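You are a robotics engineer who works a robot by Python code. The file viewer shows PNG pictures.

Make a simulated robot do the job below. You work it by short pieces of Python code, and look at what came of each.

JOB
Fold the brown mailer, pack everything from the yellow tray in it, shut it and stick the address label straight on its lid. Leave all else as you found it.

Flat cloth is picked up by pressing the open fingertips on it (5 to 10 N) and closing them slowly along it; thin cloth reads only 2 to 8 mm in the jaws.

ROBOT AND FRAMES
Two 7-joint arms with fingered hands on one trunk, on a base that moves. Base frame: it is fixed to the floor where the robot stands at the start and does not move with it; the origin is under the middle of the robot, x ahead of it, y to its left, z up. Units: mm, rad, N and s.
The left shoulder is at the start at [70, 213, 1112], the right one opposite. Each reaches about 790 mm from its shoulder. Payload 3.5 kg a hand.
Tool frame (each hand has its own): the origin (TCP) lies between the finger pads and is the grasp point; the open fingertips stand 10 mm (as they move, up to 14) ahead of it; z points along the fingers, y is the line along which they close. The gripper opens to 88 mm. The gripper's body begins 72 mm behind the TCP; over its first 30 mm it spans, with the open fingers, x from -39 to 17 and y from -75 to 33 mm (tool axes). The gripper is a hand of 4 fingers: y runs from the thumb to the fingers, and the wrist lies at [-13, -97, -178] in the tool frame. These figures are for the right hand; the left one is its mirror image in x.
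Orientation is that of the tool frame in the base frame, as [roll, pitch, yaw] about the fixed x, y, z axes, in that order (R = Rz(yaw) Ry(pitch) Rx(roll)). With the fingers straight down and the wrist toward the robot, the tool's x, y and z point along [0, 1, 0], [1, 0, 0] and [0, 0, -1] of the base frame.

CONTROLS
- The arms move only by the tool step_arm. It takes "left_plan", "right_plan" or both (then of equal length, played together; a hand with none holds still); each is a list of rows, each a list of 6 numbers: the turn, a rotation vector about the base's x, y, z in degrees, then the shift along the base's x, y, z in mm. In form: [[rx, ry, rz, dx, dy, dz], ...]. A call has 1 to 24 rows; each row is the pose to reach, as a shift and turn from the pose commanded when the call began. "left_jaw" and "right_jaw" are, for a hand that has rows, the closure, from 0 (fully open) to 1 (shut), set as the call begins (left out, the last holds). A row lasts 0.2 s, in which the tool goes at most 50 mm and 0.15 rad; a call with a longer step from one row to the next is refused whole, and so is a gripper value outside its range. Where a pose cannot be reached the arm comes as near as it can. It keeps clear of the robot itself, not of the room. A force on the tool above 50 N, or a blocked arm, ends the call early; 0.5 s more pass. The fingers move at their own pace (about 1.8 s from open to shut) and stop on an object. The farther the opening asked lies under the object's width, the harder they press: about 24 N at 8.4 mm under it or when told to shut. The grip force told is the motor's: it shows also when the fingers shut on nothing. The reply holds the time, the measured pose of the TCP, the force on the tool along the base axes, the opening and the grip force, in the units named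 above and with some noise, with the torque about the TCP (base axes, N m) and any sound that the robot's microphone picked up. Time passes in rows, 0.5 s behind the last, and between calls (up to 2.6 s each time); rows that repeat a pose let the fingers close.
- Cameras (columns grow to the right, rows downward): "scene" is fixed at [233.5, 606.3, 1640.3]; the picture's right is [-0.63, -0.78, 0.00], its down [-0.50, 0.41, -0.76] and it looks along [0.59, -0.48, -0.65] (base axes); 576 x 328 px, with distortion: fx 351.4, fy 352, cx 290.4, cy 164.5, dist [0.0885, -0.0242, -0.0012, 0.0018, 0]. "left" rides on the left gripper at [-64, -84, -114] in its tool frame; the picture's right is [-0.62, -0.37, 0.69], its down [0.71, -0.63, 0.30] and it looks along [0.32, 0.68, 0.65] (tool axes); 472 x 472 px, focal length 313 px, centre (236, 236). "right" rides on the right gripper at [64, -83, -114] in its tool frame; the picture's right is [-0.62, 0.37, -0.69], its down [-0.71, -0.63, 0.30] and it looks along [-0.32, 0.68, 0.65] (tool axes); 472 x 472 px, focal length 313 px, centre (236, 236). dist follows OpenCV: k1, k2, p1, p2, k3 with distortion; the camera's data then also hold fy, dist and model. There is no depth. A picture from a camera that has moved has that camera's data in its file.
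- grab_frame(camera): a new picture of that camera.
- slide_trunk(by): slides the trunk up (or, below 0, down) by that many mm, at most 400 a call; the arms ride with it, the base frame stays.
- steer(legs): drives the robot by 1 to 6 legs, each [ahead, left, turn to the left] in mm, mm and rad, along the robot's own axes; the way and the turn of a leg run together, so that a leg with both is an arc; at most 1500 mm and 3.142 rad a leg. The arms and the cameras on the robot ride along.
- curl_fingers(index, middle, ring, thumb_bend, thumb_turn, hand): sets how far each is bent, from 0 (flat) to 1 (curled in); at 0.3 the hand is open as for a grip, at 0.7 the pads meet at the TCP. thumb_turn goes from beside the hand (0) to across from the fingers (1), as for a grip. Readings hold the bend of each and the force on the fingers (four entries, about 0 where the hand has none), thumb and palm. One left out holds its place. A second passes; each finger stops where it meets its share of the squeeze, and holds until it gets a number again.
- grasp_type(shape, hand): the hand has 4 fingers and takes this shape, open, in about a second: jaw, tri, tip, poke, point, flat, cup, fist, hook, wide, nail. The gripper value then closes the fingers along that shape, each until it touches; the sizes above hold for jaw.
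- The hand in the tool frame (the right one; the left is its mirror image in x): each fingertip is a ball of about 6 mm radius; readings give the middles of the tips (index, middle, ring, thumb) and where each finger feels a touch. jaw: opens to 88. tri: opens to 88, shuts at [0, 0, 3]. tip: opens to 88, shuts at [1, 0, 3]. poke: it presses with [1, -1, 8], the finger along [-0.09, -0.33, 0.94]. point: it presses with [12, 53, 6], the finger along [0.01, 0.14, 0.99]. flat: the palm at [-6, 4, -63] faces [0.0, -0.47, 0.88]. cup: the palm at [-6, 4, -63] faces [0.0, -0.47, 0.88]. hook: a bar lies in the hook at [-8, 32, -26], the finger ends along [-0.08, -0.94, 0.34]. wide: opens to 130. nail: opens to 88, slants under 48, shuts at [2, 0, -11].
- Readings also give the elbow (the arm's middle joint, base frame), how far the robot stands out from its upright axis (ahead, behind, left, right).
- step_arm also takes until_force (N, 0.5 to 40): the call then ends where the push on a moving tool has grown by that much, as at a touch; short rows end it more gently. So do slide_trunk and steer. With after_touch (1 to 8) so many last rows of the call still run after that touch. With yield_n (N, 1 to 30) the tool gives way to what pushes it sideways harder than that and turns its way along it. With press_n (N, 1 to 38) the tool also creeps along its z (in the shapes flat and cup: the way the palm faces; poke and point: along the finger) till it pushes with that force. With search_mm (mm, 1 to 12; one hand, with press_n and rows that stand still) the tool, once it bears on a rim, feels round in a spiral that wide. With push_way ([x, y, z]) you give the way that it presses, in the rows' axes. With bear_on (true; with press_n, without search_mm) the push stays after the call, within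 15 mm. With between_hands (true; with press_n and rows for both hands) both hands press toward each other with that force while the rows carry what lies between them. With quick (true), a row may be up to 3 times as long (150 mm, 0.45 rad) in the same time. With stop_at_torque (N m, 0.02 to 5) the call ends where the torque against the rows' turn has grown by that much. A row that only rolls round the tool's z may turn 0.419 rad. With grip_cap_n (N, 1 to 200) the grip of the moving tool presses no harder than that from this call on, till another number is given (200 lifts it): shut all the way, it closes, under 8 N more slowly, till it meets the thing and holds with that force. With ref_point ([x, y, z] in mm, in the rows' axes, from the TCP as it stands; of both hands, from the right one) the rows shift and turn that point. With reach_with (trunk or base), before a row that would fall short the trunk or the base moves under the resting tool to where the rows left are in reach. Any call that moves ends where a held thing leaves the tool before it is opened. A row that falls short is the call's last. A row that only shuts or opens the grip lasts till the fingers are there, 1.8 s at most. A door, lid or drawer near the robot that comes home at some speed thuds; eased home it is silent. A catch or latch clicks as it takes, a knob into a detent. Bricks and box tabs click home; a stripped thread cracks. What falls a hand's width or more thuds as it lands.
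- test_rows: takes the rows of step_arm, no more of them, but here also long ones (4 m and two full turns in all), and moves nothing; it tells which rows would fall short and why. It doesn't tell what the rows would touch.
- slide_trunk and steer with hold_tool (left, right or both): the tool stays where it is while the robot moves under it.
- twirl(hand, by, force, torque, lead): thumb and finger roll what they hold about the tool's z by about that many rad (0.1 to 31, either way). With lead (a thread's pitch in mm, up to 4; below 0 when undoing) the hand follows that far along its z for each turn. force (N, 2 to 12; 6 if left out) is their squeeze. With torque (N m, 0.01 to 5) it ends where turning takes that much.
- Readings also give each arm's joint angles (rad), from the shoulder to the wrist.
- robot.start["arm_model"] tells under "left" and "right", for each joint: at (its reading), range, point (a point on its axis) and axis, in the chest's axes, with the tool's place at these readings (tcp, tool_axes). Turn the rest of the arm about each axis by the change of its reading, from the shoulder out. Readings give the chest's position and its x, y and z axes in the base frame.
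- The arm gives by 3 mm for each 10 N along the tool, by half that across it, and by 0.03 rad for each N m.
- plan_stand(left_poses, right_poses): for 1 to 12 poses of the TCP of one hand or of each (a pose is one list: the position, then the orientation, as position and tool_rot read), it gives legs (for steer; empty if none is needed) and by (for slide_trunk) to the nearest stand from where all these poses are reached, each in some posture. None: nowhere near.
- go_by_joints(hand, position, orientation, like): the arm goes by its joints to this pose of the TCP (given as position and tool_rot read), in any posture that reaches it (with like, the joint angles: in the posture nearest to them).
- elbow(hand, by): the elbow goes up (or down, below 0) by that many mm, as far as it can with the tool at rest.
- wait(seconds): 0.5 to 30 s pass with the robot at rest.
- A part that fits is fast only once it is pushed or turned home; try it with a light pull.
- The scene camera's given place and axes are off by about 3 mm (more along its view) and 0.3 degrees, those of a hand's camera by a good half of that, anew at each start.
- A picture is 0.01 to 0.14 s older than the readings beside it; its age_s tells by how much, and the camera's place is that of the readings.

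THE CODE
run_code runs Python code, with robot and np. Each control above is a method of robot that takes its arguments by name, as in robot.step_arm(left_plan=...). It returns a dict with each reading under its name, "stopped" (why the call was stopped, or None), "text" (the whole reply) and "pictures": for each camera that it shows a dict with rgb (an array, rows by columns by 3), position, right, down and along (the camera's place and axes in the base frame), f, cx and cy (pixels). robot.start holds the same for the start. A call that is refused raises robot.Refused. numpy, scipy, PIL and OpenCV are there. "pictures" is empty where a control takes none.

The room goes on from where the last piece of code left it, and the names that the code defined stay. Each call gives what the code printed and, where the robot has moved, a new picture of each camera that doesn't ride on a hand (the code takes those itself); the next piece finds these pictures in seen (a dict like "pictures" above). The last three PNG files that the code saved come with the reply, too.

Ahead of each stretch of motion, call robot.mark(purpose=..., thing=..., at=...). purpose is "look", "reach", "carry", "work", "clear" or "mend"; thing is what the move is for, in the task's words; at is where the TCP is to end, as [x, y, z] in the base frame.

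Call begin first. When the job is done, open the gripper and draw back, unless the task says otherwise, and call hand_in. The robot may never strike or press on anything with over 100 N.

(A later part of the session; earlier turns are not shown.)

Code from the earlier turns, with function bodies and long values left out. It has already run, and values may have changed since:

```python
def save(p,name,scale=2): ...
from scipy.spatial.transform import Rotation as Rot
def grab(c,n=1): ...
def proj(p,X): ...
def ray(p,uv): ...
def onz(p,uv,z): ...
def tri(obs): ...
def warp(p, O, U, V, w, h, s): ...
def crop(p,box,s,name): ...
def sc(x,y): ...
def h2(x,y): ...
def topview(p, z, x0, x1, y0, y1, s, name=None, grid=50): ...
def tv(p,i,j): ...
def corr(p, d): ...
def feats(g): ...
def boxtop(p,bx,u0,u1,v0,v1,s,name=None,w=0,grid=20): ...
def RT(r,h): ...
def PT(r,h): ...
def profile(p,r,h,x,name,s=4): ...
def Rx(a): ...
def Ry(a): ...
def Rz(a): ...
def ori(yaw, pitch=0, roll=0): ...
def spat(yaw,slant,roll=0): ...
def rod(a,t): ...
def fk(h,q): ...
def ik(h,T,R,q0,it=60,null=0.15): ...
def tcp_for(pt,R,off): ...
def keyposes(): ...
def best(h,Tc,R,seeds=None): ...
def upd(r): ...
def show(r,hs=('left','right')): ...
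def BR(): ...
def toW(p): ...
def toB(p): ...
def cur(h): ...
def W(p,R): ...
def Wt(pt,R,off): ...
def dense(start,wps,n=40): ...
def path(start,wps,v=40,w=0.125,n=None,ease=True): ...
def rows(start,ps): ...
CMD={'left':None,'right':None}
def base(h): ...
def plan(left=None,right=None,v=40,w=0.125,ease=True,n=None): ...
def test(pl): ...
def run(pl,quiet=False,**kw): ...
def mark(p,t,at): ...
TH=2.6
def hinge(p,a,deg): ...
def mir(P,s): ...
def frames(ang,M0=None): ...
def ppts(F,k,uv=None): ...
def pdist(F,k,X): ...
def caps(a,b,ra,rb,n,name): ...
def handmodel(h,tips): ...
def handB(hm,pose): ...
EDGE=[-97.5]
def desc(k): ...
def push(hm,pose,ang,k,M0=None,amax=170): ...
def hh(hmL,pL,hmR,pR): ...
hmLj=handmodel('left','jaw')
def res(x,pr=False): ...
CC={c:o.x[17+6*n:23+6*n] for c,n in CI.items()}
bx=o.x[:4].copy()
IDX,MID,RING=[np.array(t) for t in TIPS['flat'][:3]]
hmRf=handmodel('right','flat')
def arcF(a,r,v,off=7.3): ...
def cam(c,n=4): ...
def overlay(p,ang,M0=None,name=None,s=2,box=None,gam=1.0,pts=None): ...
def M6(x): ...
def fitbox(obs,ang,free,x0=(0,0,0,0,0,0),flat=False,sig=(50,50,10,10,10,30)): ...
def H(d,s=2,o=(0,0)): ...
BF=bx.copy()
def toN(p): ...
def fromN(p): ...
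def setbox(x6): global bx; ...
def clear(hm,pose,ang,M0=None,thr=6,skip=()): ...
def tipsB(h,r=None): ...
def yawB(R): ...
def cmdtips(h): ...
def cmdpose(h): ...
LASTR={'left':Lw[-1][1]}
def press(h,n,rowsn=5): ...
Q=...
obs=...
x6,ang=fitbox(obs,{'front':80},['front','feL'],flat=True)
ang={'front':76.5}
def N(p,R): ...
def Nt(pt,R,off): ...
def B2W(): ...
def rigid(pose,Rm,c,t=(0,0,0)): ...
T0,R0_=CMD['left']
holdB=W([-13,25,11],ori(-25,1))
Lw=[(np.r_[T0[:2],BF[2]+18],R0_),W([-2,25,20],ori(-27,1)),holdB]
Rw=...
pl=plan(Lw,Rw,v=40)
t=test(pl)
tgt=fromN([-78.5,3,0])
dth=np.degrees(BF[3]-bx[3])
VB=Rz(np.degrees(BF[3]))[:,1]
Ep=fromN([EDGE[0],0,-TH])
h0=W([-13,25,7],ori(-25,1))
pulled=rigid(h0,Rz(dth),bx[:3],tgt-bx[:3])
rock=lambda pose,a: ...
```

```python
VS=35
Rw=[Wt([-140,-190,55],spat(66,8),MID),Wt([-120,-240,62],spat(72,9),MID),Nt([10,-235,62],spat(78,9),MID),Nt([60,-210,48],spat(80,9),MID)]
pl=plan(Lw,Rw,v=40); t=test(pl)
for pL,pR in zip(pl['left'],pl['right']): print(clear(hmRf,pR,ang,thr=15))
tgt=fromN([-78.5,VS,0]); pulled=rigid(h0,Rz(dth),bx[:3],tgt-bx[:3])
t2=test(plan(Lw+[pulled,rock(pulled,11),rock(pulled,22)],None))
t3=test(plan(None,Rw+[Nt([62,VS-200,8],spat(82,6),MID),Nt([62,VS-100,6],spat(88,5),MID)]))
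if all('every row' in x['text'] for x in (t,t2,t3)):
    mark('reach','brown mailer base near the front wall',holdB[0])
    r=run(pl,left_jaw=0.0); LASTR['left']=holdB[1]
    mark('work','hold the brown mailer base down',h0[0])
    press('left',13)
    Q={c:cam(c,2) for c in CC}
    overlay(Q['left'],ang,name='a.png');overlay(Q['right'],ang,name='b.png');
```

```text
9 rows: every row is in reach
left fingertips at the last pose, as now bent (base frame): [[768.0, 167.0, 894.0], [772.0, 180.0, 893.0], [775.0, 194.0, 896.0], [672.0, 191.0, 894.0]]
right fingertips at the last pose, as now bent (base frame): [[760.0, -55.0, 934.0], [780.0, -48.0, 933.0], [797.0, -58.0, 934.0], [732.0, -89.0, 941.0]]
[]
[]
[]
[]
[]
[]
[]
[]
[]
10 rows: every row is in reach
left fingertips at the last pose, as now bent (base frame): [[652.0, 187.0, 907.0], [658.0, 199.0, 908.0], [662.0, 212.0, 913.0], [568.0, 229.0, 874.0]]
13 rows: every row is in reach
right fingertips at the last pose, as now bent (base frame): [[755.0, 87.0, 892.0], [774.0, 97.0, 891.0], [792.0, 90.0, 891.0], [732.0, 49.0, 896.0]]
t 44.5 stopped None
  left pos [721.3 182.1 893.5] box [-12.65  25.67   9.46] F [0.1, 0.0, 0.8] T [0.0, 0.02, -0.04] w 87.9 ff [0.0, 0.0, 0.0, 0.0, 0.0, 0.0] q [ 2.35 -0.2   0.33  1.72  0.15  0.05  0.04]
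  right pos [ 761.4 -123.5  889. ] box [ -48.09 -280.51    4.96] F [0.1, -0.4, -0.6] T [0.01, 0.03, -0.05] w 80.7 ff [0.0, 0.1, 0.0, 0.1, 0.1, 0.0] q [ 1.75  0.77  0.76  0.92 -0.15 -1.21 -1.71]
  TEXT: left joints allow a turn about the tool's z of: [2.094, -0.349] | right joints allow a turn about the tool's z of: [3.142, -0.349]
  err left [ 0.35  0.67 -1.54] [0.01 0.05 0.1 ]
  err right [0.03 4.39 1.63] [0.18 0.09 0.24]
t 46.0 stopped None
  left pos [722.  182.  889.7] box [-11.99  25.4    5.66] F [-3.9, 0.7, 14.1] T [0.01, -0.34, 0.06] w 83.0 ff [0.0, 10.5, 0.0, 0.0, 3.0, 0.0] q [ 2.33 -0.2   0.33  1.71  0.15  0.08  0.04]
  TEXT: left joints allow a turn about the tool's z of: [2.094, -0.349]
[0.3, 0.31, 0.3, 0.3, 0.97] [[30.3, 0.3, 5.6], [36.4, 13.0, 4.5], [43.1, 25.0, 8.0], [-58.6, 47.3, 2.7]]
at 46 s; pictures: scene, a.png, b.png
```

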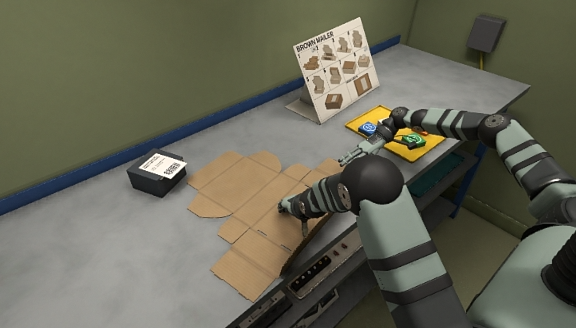

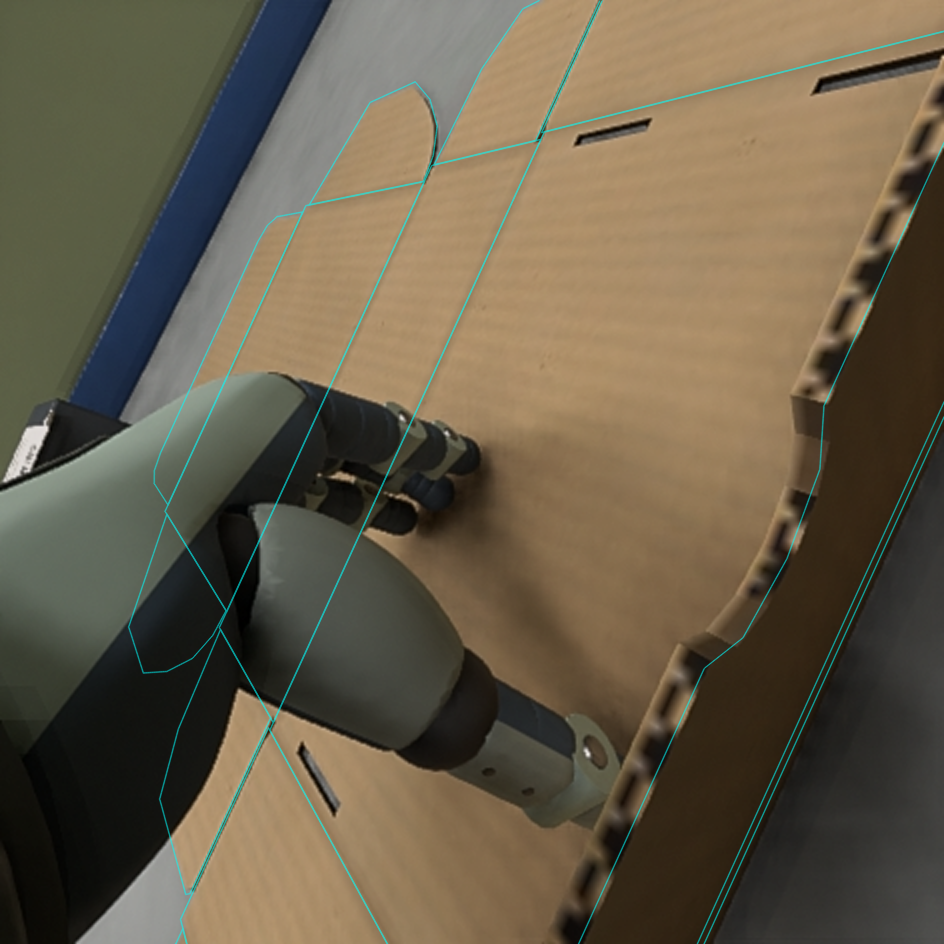

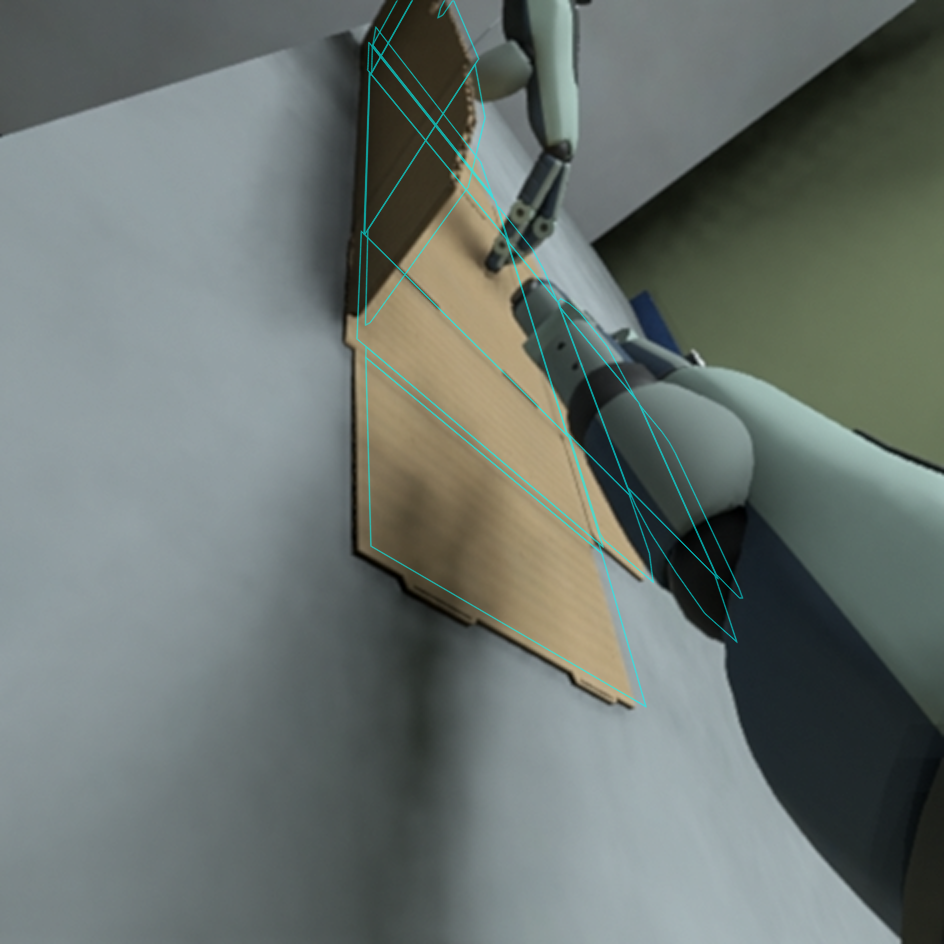

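```python
st=cur('left'); pulled=rigid(st,Rz(dth),bx[:3],tgt-bx[:3])
ps=path(st,[pulled],v=14,w=0.03); print(len(ps))
mark('carry','draw the brown mailer over the bench edge',pulled[0])
r=upd(robot.step_arm(left_plan=rows(st,ps),press_n=13,bear_on=True)); CMD['left']=None; show(r); LASTR['left']=Rz(dth)@LASTR['left']
bx_old=bx.copy(); bx=np.r_[tgt,BF[3]]; print(tipsB('left'))
Q={c:cam(c,2) for c in CC}
overlay(Q['left'],ang,name='a.png');overlay(Q['right'],ang,name='b.png');overlay(Q['scene'],ang,name='c.png',s=5,box=(180,138,420,328));
```

```text
9
t 48.3 stopped None
  left pos [619.9 209.1 891.2] box [-104.43   76.52    7.16] F [4.6, -1.5, 14.4] T [0.04, 0.03, -0.02] w 77.9 ff [0.0, 5.5, 0.0, 0.0, 8.3, 0.1] q [ 2.51 -0.07  0.3   2.17 -0.01  0.32 -0.2 ]
  right pos [ 761.2 -123.1  890.2] box [ -48.19 -280.07    6.16] F [0.8, 0.4, -0.5] T [0.05, -0.04, 0.0] w 80.7 ff [0.1, 0.1, 0.0, 0.1, 0.0, 0.1] q [ 1.75  0.76  0.76  0.92 -0.15 -1.21 -1.71]
  TEXT: left joints allow a turn about the tool's z of: [3.316, -0.349]
[[ 34.32  -1.5    6.67]
 [ 41.93  10.28   5.58]
 [ 47.17  23.19   9.03]
 [-48.78  41.24   4.38]]
at 49 s; pictures: scene, a.png, b.png, c.png
```

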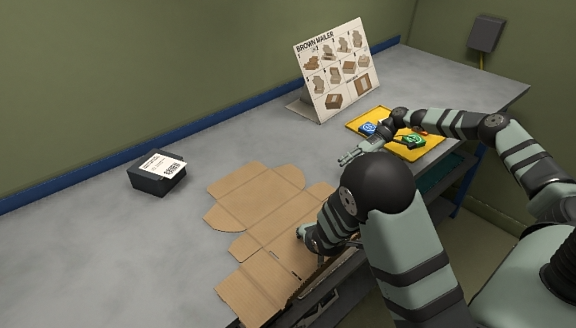

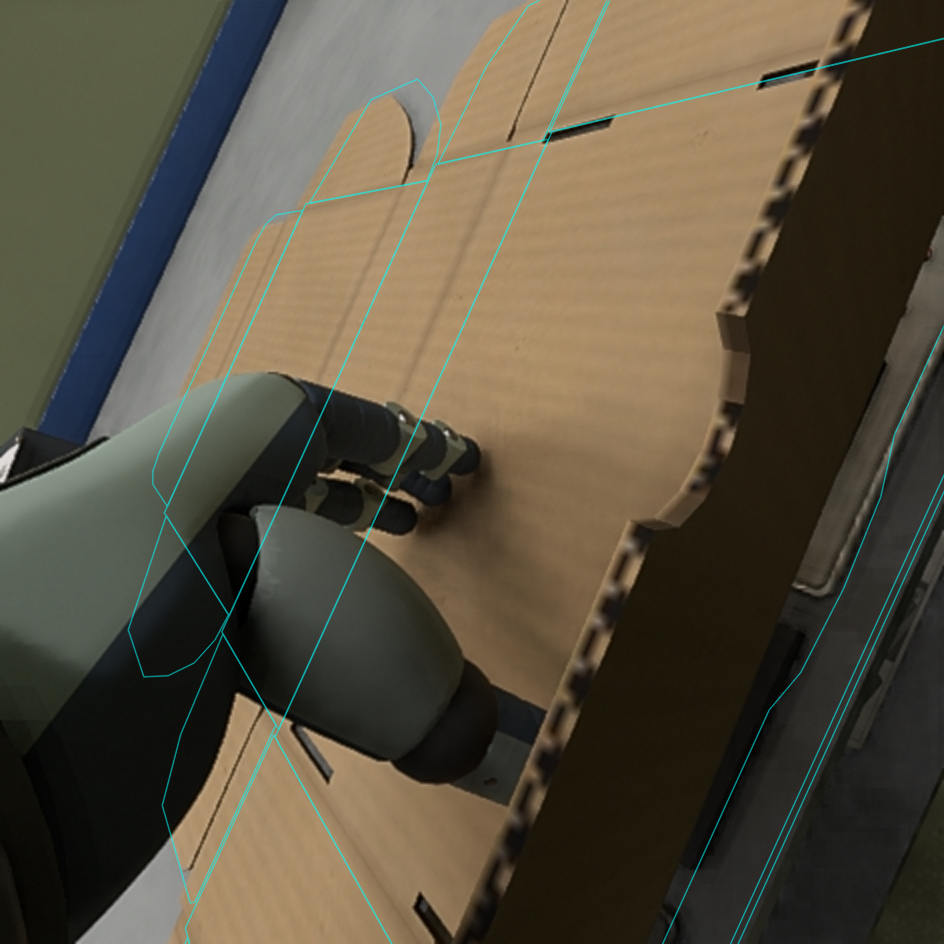

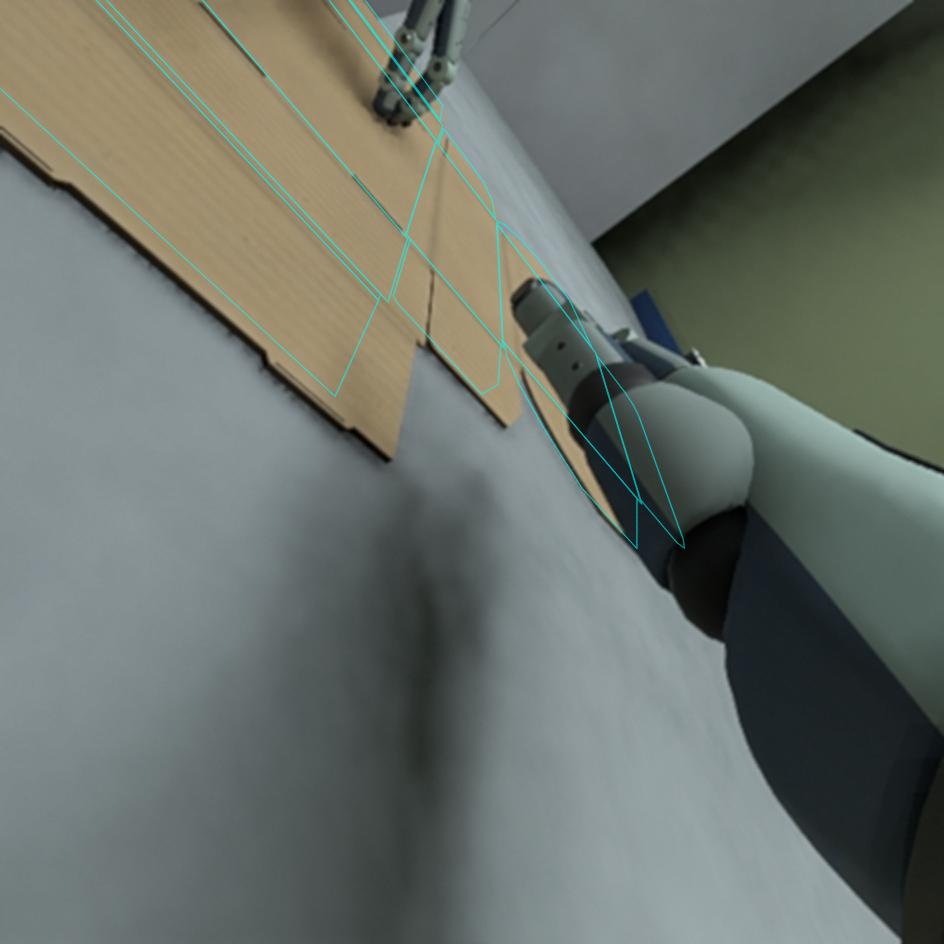

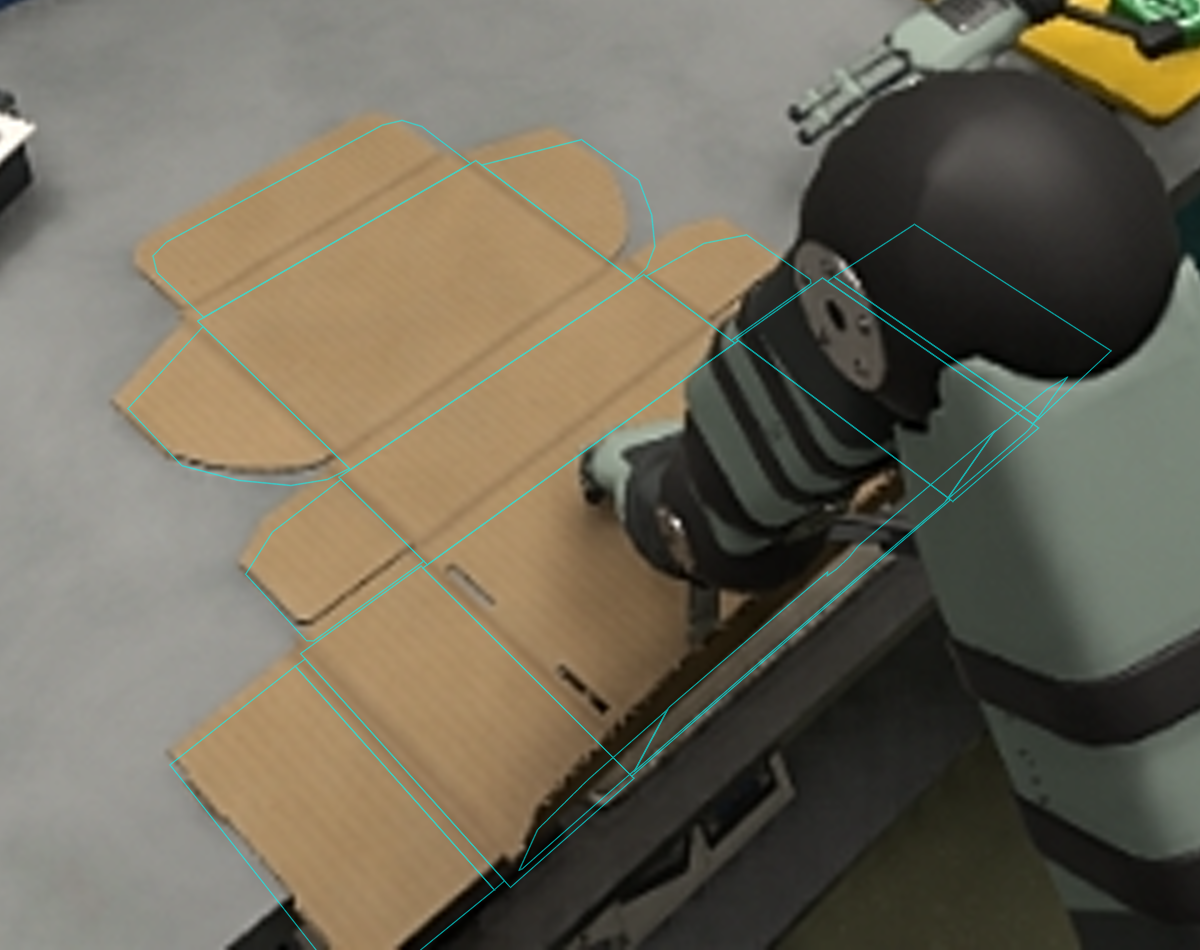

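```python
obs=[(Q['left'],H({'sR1':(578,129),'cBR':(509,140),'dR':(403,184),'cBL':(263,708),'nR':(718,312),'nL':(630,521)})),
(Q['scene'],H({'sL1':(471,585),'sL2':(583,688),'cBL':(413,546),'dL':(336,456),'dR':(616,259),'dcL':(112,402),'dcR':(557,129),'iBL':(167,752)},5,(180,138))),
(Q['right'],H({'iBR':(392,456),'oBR':(418,345),'be1R':(509,425)}))]
x6,ang=fitbox(obs,ang,['front'])
setbox(x6); print(tipsB('left')); print(toN(toW(tipsB('left'))))
overlay(Q['right'],ang,name='b.png');
```

```text
resid sR1 [2.92 1.79]
  resid cBR [2.37 0.76]
  resid oBR [ 3.21 -0.37]
pose [14.25 -4.7  -0.03  0.49 -0.97  2.15] {'front': 80.5}
blank in bench frame [-64.25  30.3    0.  ] 2.15104943359096
[[ 20.18   2.44   6.67]
 [ 28.22  13.93   5.58]
 [ 33.95  26.63   9.03]
 [-61.26  48.27   4.38]]
[[ -44.18   33.5     6.67]
 [ -36.57   45.28    5.58]
 [ -31.33   58.19    9.03]
 [-127.28   76.24    4.38]]
at 49 s; pictures: b.png
```

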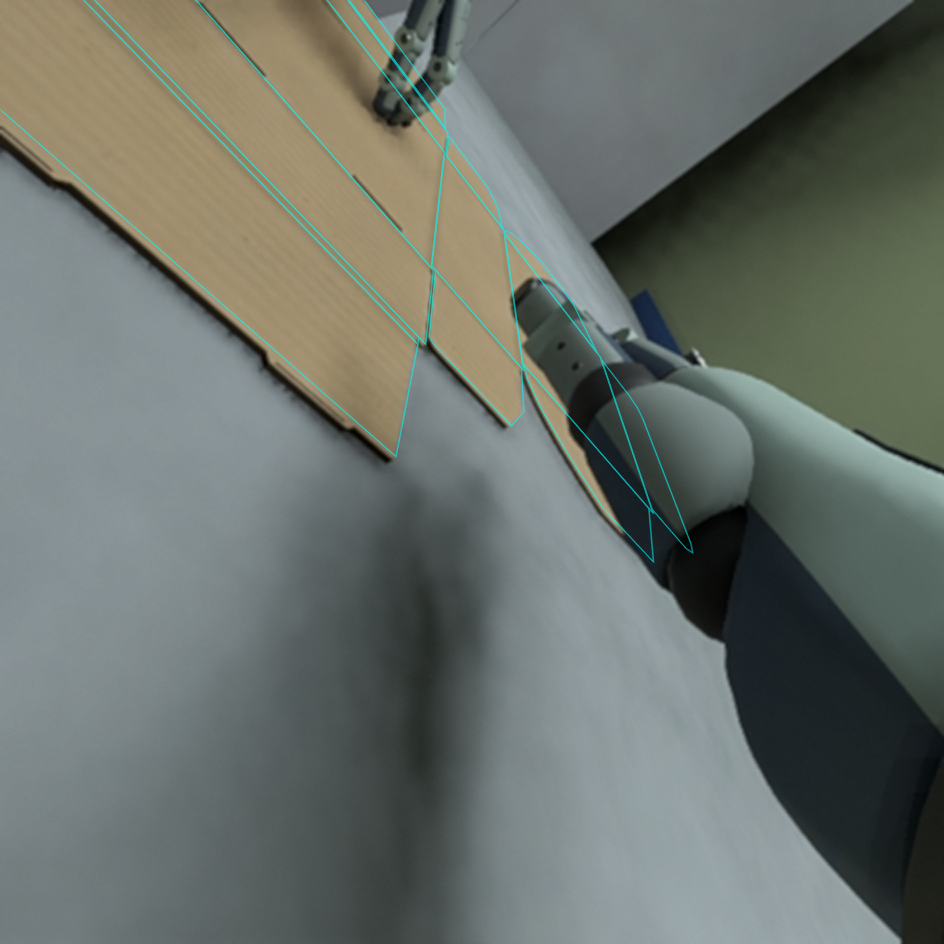

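```python
st=cur('left'); d=Rz(np.degrees(BF[3]))@np.array([-11,1,0]); p1=rigid(st,Rz(-2.5),bx[:3],d)
ps=path(st,[p1],v=6,w=0.03)+path(p1,[rock(p1,7),rock(p1,14),rock(p1,21)],v=14,w=0.06); print(len(ps))
mark('work','tip the brown mailer on the bench edge to lift its back wall',ps[-1][0])
r=upd(robot.step_arm(left_plan=rows(st,ps),press_n=11,bear_on=True)); CMD['left']=None; show(r); LASTR['left']=ps[-1][1]@st[1].T@LASTR['left']
setbox([-10,1,0,0,0,-2.2])
e=toB(Ep); M0=np.eye(4); M0[:3,:3]=Ry(-21); M0[:3,3]=e-Ry(-21)@e
a2=dict(ang,back=-14,lid=-7)
Q={c:cam(c,2) for c in CC}
overlay(Q['left'],a2,M0,name='a.png');overlay(Q['right'],a2,M0,name='b.png');overlay(Q['scene'],a2,M0,name='c.png',s=5,box=(180,138,420,328));
```

```text
10
t 51.4 stopped None
  left pos [602.8 211.6 887.6] box [-37.89  33.26   3.56] F [-1.4, -0.5, 9.8] T [0.03, 0.0, 0.0] w 77.8 ff [0.1, 4.4, 0.0, 0.0, 5.2, 0.0] q [ 2.44 -0.18  0.32  2.39  0.07  0.97 -0.19]
  right pos [ 760.8 -123.   890.6] box [  88.26 -314.6     6.56] F [0.2, 0.3, 0.6] T [0.01, 0.0, -0.01] w 80.7 ff [0.0, 0.0, 0.0, 0.0, 0.0, 0.0] q [ 1.74  0.76  0.76  0.92 -0.15 -1.21 -1.71]
  TEXT: left joints allow a turn about the tool's z of: [0.0, 0.0]
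blank in bench frame [-74.28  30.93   0.  ] -0.048950566409040476
at 52 s; pictures: scene, a.png, b.png, c.png
```

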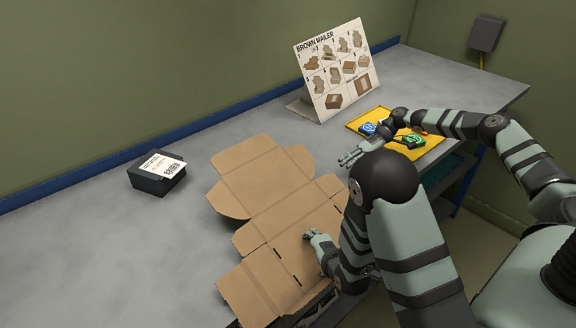

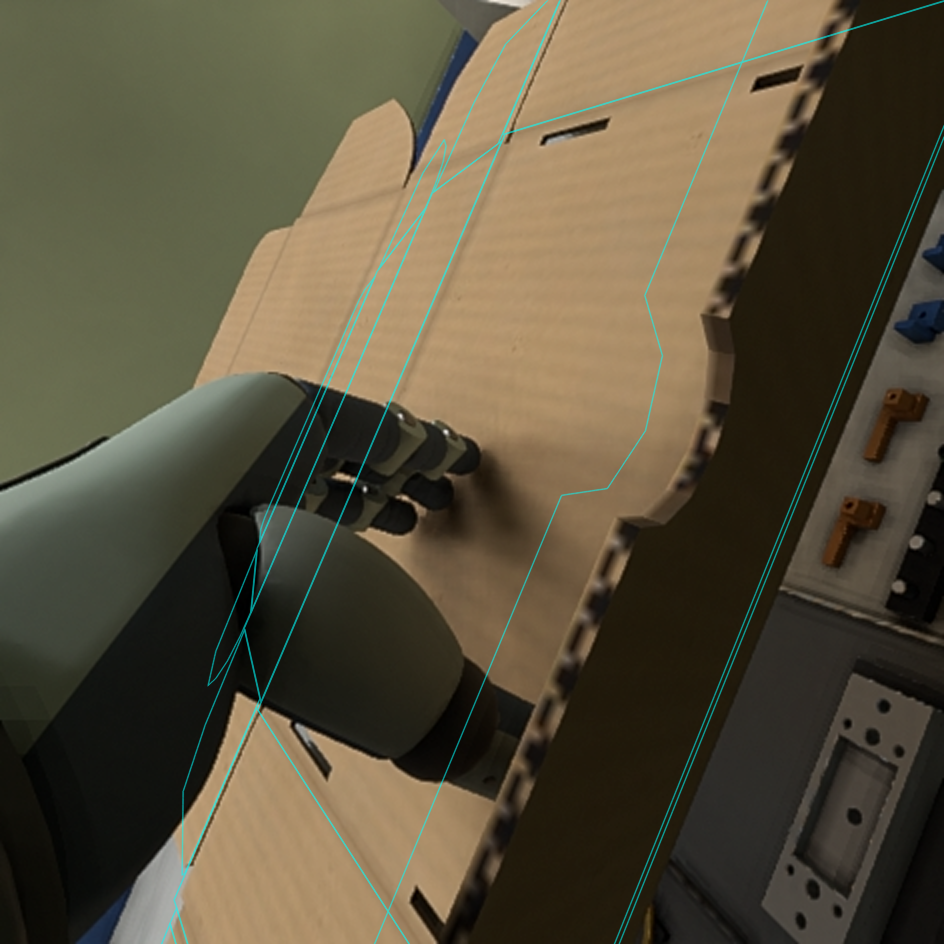

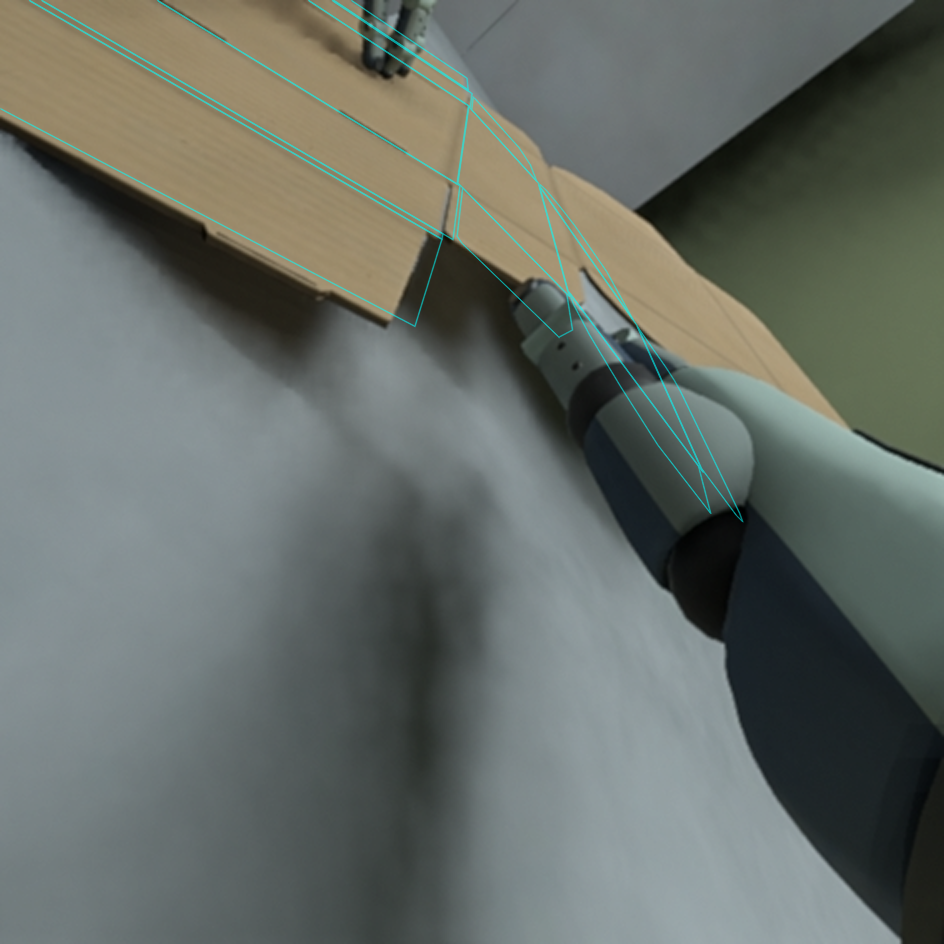

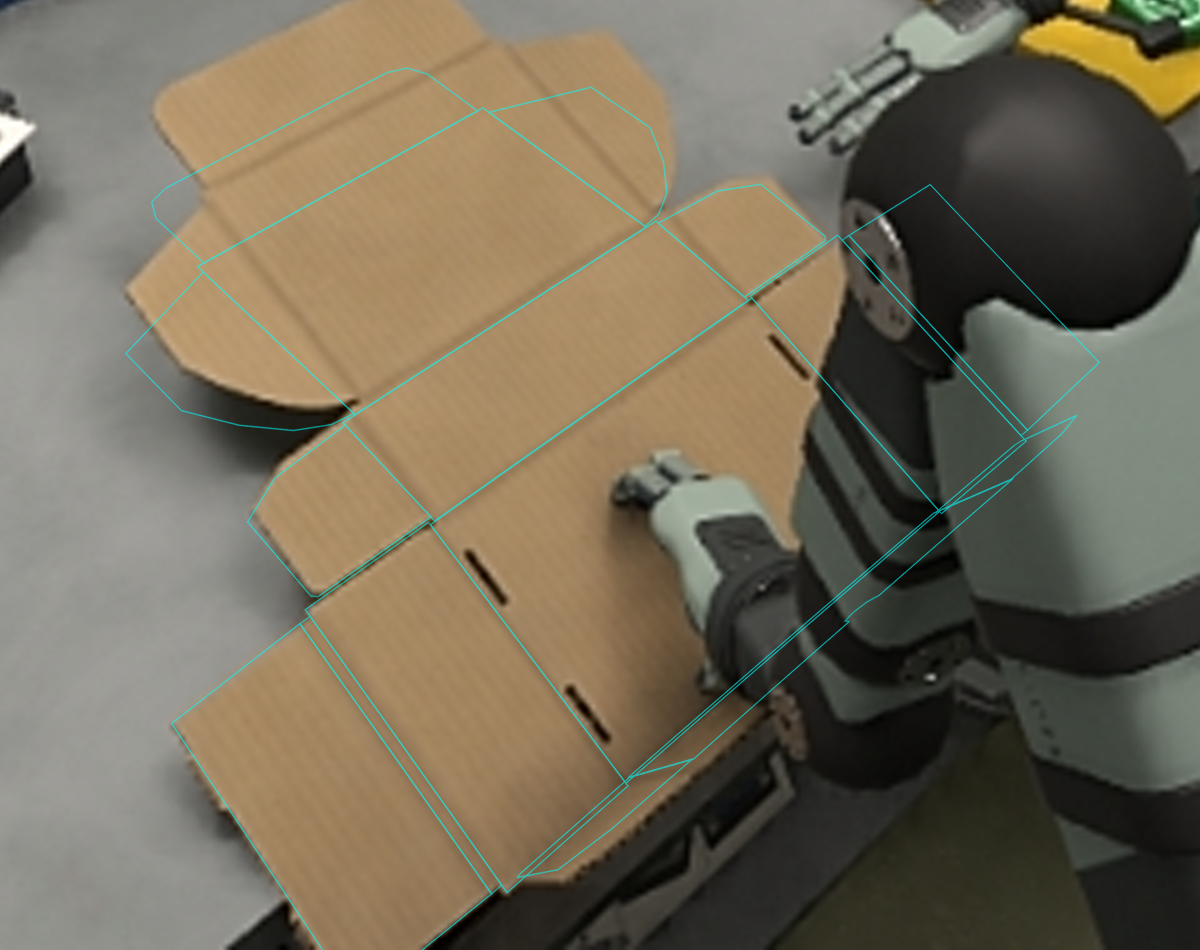

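```python
obs=[(Q['left'],H({'sR1':(575,131),'sR2':(777,79),'cBR':(507,143),'dR':(404,187),'dcR':(353,121),'cBL':(260,707),'sL1':(311,751),'nR':(702,313),'nL':(617,518)})),
(Q['scene'],H({'sL1':(486,578),'sL2':(588,714),'sR1':(789,357),'cBL':(432,520),'dL':(358,402),'dR':(658,215),'dcL':(125,289),'dcR':(608,32),'iBL':(171,723),'lcL':(205,189),'lcR':(494,40)},5,(180,138))),
(Q['right'],H({'iBR':(391,321),'dR':(583,268)}))]
t=M0[:3,3]
x6,a2=fitbox(obs,dict(ang,back=0,lid=0),['front','back','lid'],x0=[t[0],t[1],t[2],0,-21,0])
M0=M6(x6)
overlay(Q['right'],a2,M0,name='b.png');overlay(Q['scene'],a2,M0,name='c.png',s=5,box=(180,120,420,328));
F=frames(a2,M0); print(toN(toW(ppts(F,'beR'))),toN(toW(ppts(F,'dustR'))),toN(toW(ppts(F,'inR'))))
```

```text
resid sR2 [23.45 -2.93]
  resid cBL [ 0.19 -2.31]
  resid sL1 [-2.15  0.19]
  resid iBR [1.87 3.34]
pose [ -3.89   0.13   4.45   0.51 -22.07  -0.27] {'front': 80.1, 'back': -3.3, 'lid': 1.2}
[[  -4.58  -84.44   33.25]
 [  -4.73 -154.09   32.67]
 [  -2.4  -156.57   33.44]
 [  47.18 -156.81   50.29]
 [  58.93 -131.68   54.48]
 [  62.3   -84.77   55.98]] [[  65.09  -76.88   57.01]
 [  66.92  -90.22   57.57]
 [  76.17 -107.07   60.81]
 [  96.56 -125.94   68.08]
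 [ 123.45 -142.88   77.72]
 [ 174.53 -143.14   96.28]
 [ 197.88  -77.56  105.27]] [[-147.26 -168.13  -25.05]
 [  -9.93 -168.88   30.64]
 [ -12.83 -241.48   28.92]
 [-144.67 -240.76  -24.54]]
at 52 s; pictures: b.png, c.png
```

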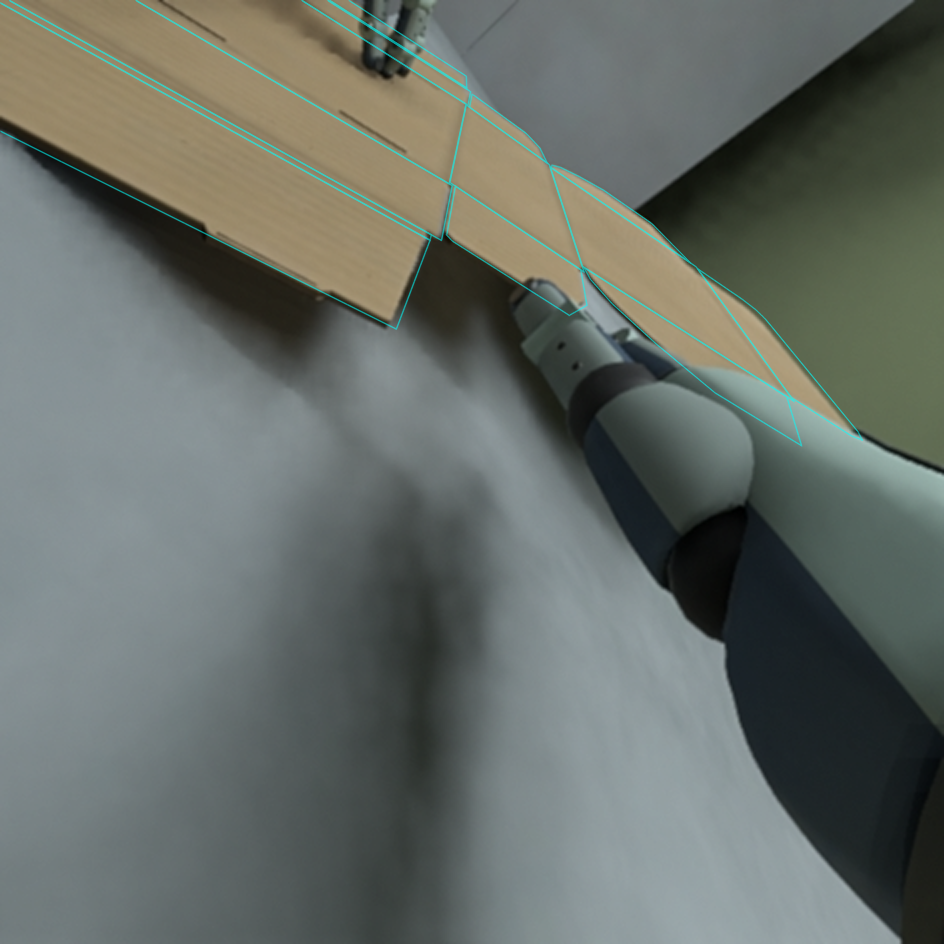

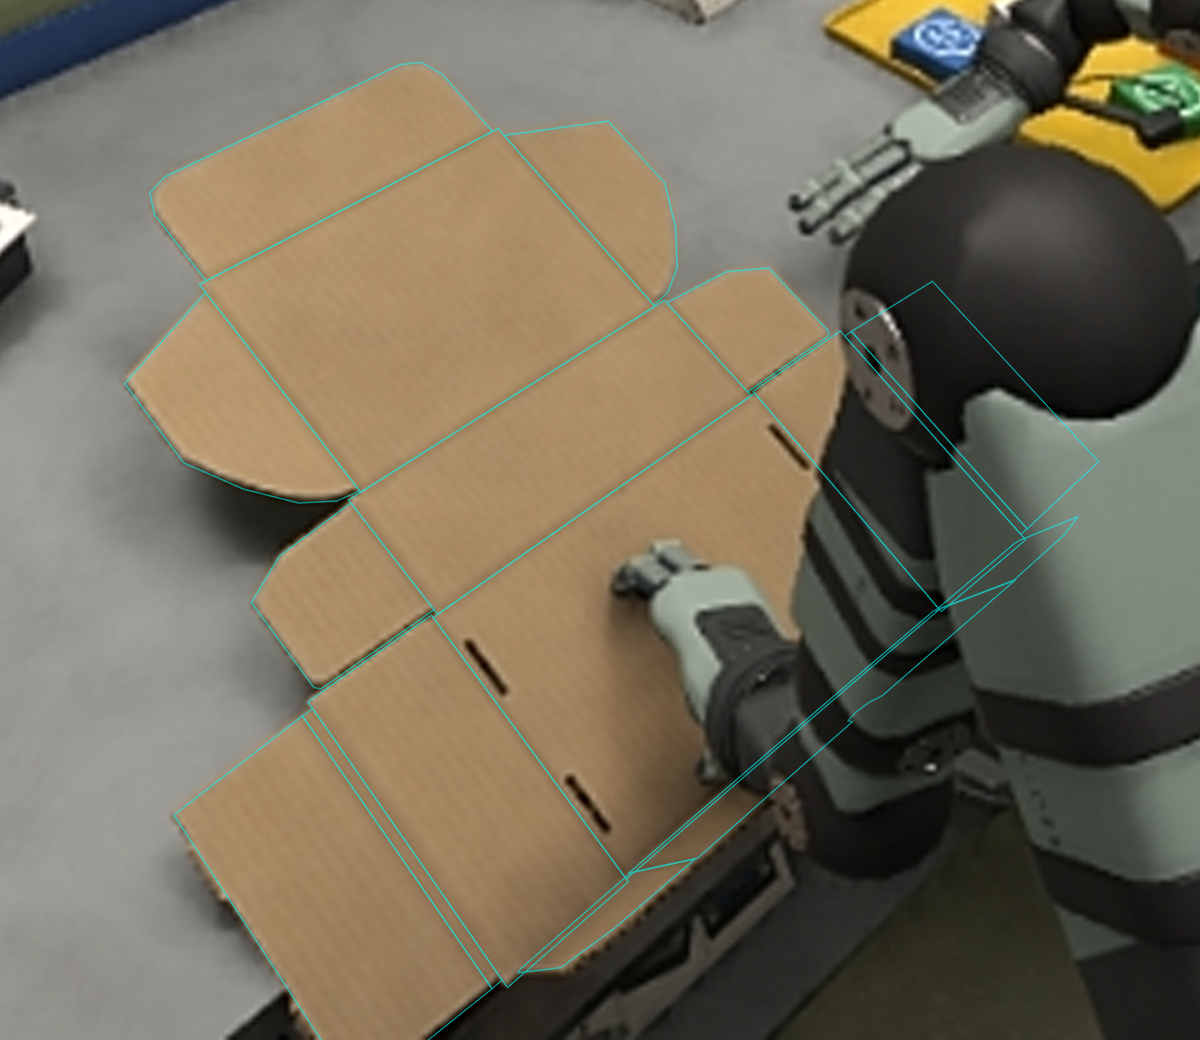

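```python
CMD['right']=None
Rw=[Nt([62,-190,24],spat(80,6),MID),Nt([66,-130,16],spat(84,4),MID),Nt([70,-62,18],spat(88,1),MID),Nt([72,-50,28],spat(88,-2),MID)]
pl=plan(None,Rw,v=30); t=test(pl)
for p in pl['right']: print(toN(p[0]+p[1]@MID).round(),clear(hmRf,p,a2,M0,thr=10))
```

```text
8 rows: every row is in reach
right fingertips at the last pose, as now bent (base frame): [[766.0, 98.0, 909.0], [785.0, 108.0, 910.0], [803.0, 100.0, 909.0], [743.0, 60.0, 909.0]]
[  60. -201.   39.] []
[  63. -186.   23.] []
[  65. -161.   18.] []
[  66. -135.   16.] ['bench:thumb1 7']
[  67. -109.   16.] ['bench:thumb1 6']
[ 68. -83.  16.] ['beR:palm 5@(128,-193)', 'bench:thumb1 4']
[ 71. -58.  20.] ['beR:palm 4@(132,-180)', 'inR:cam -2@(72,-290)', 'bench:thumb1 4']
[ 72. -50.  28.] ['back:index 9@(132,-117)', 'beR:palm 0@(134,-162)', 'inR:cam -10@(73,-282)', 'bench:thumb1 7']
at 54 s; pictures: scene
```

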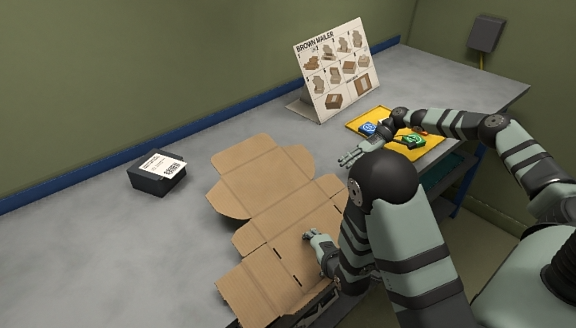

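```python
Rw=[Nt([66,-190,24],spat(80,6),MID),Nt([78,-130,17],spat(83,4),MID),Nt([87,-72,21],spat(87,2),MID),Nt([88,-62,34],spat(88,0),MID)]
pl=plan(None,Rw,v=30); t=test(pl); bad=False
for p in pl['right']:
    c=clear(hmRf,p,a2,M0,thr=10); print(toN(p[0]+p[1]@MID).round(),c); bad|=len(clear(hmRf,p,a2,M0,thr=-1))>0
if 'every row' in t['text'] and not bad:
    mark('reach','under the brown mailer back wall',Rw[-1][0])
    r=run(pl); print(toN(toW(tipsB('right'))))
    Q={c:cam(c,2) for c in CC}
    overlay(Q['right'],a2,M0,name='b.png');overlay(Q['scene'],a2,M0,name='c.png',s=5,box=(180,120,420,328));
```

```text
7 rows: every row is in reach
right fingertips at the last pose, as now bent (base frame): [[783.0, 87.0, 916.0], [801.0, 97.0, 916.0], [820.0, 89.0, 915.0], [759.0, 49.0, 916.0]]
[  61. -201.   38.] []
[  68. -183.   22.] []
[  74. -155.   18.] ['bench:thumb1 10']
[  79. -126.   17.] ['bench:thumb1 8']
[ 83. -97.  18.] ['bench:thumb1 8']
[ 87. -70.  22.] ['beR:palm 7@(148,-180)', 'bench:thumb1 9']
[ 88. -62.  34.] ['beR:palm 1@(152,-173)']
t 57.9 stopped None
  left pos [602.3 212.  887.1] box [-29.59  31.6    3.06] F [-2.6, -0.7, 11.1] T [0.0, -0.03, -0.01] w 77.4 ff [0.0, 5.5, 0.1, 0.1, 6.2, 0.1] q [ 2.44 -0.18  0.32  2.39  0.07  0.97 -0.19]
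  right pos [792.4  26.6 859.6] box [ 150.06 -163.95  -24.44] F [0.4, -0.4, -0.2] T [0.01, 0.02, 0.01] w 80.7 ff [0.0, 0.0, 0.0, 0.1, 0.1, 0.1] q [ 1.41  0.36  1.09  0.44 -0.17 -1.34 -1.69]
  TEXT: right joints allow a turn about the tool's z of: [2.793, 0.0]
  err right [-0.51 -1.05 -2.05] [-0.35 -0.01 -0.18]
[[  67.92  -70.44   31.49]
 [  87.64  -62.3    31.97]
 [ 105.31  -71.2    31.28]
 [  42.59 -107.37   32.65]]
at 58 s; pictures: scene, b.png, c.png
```

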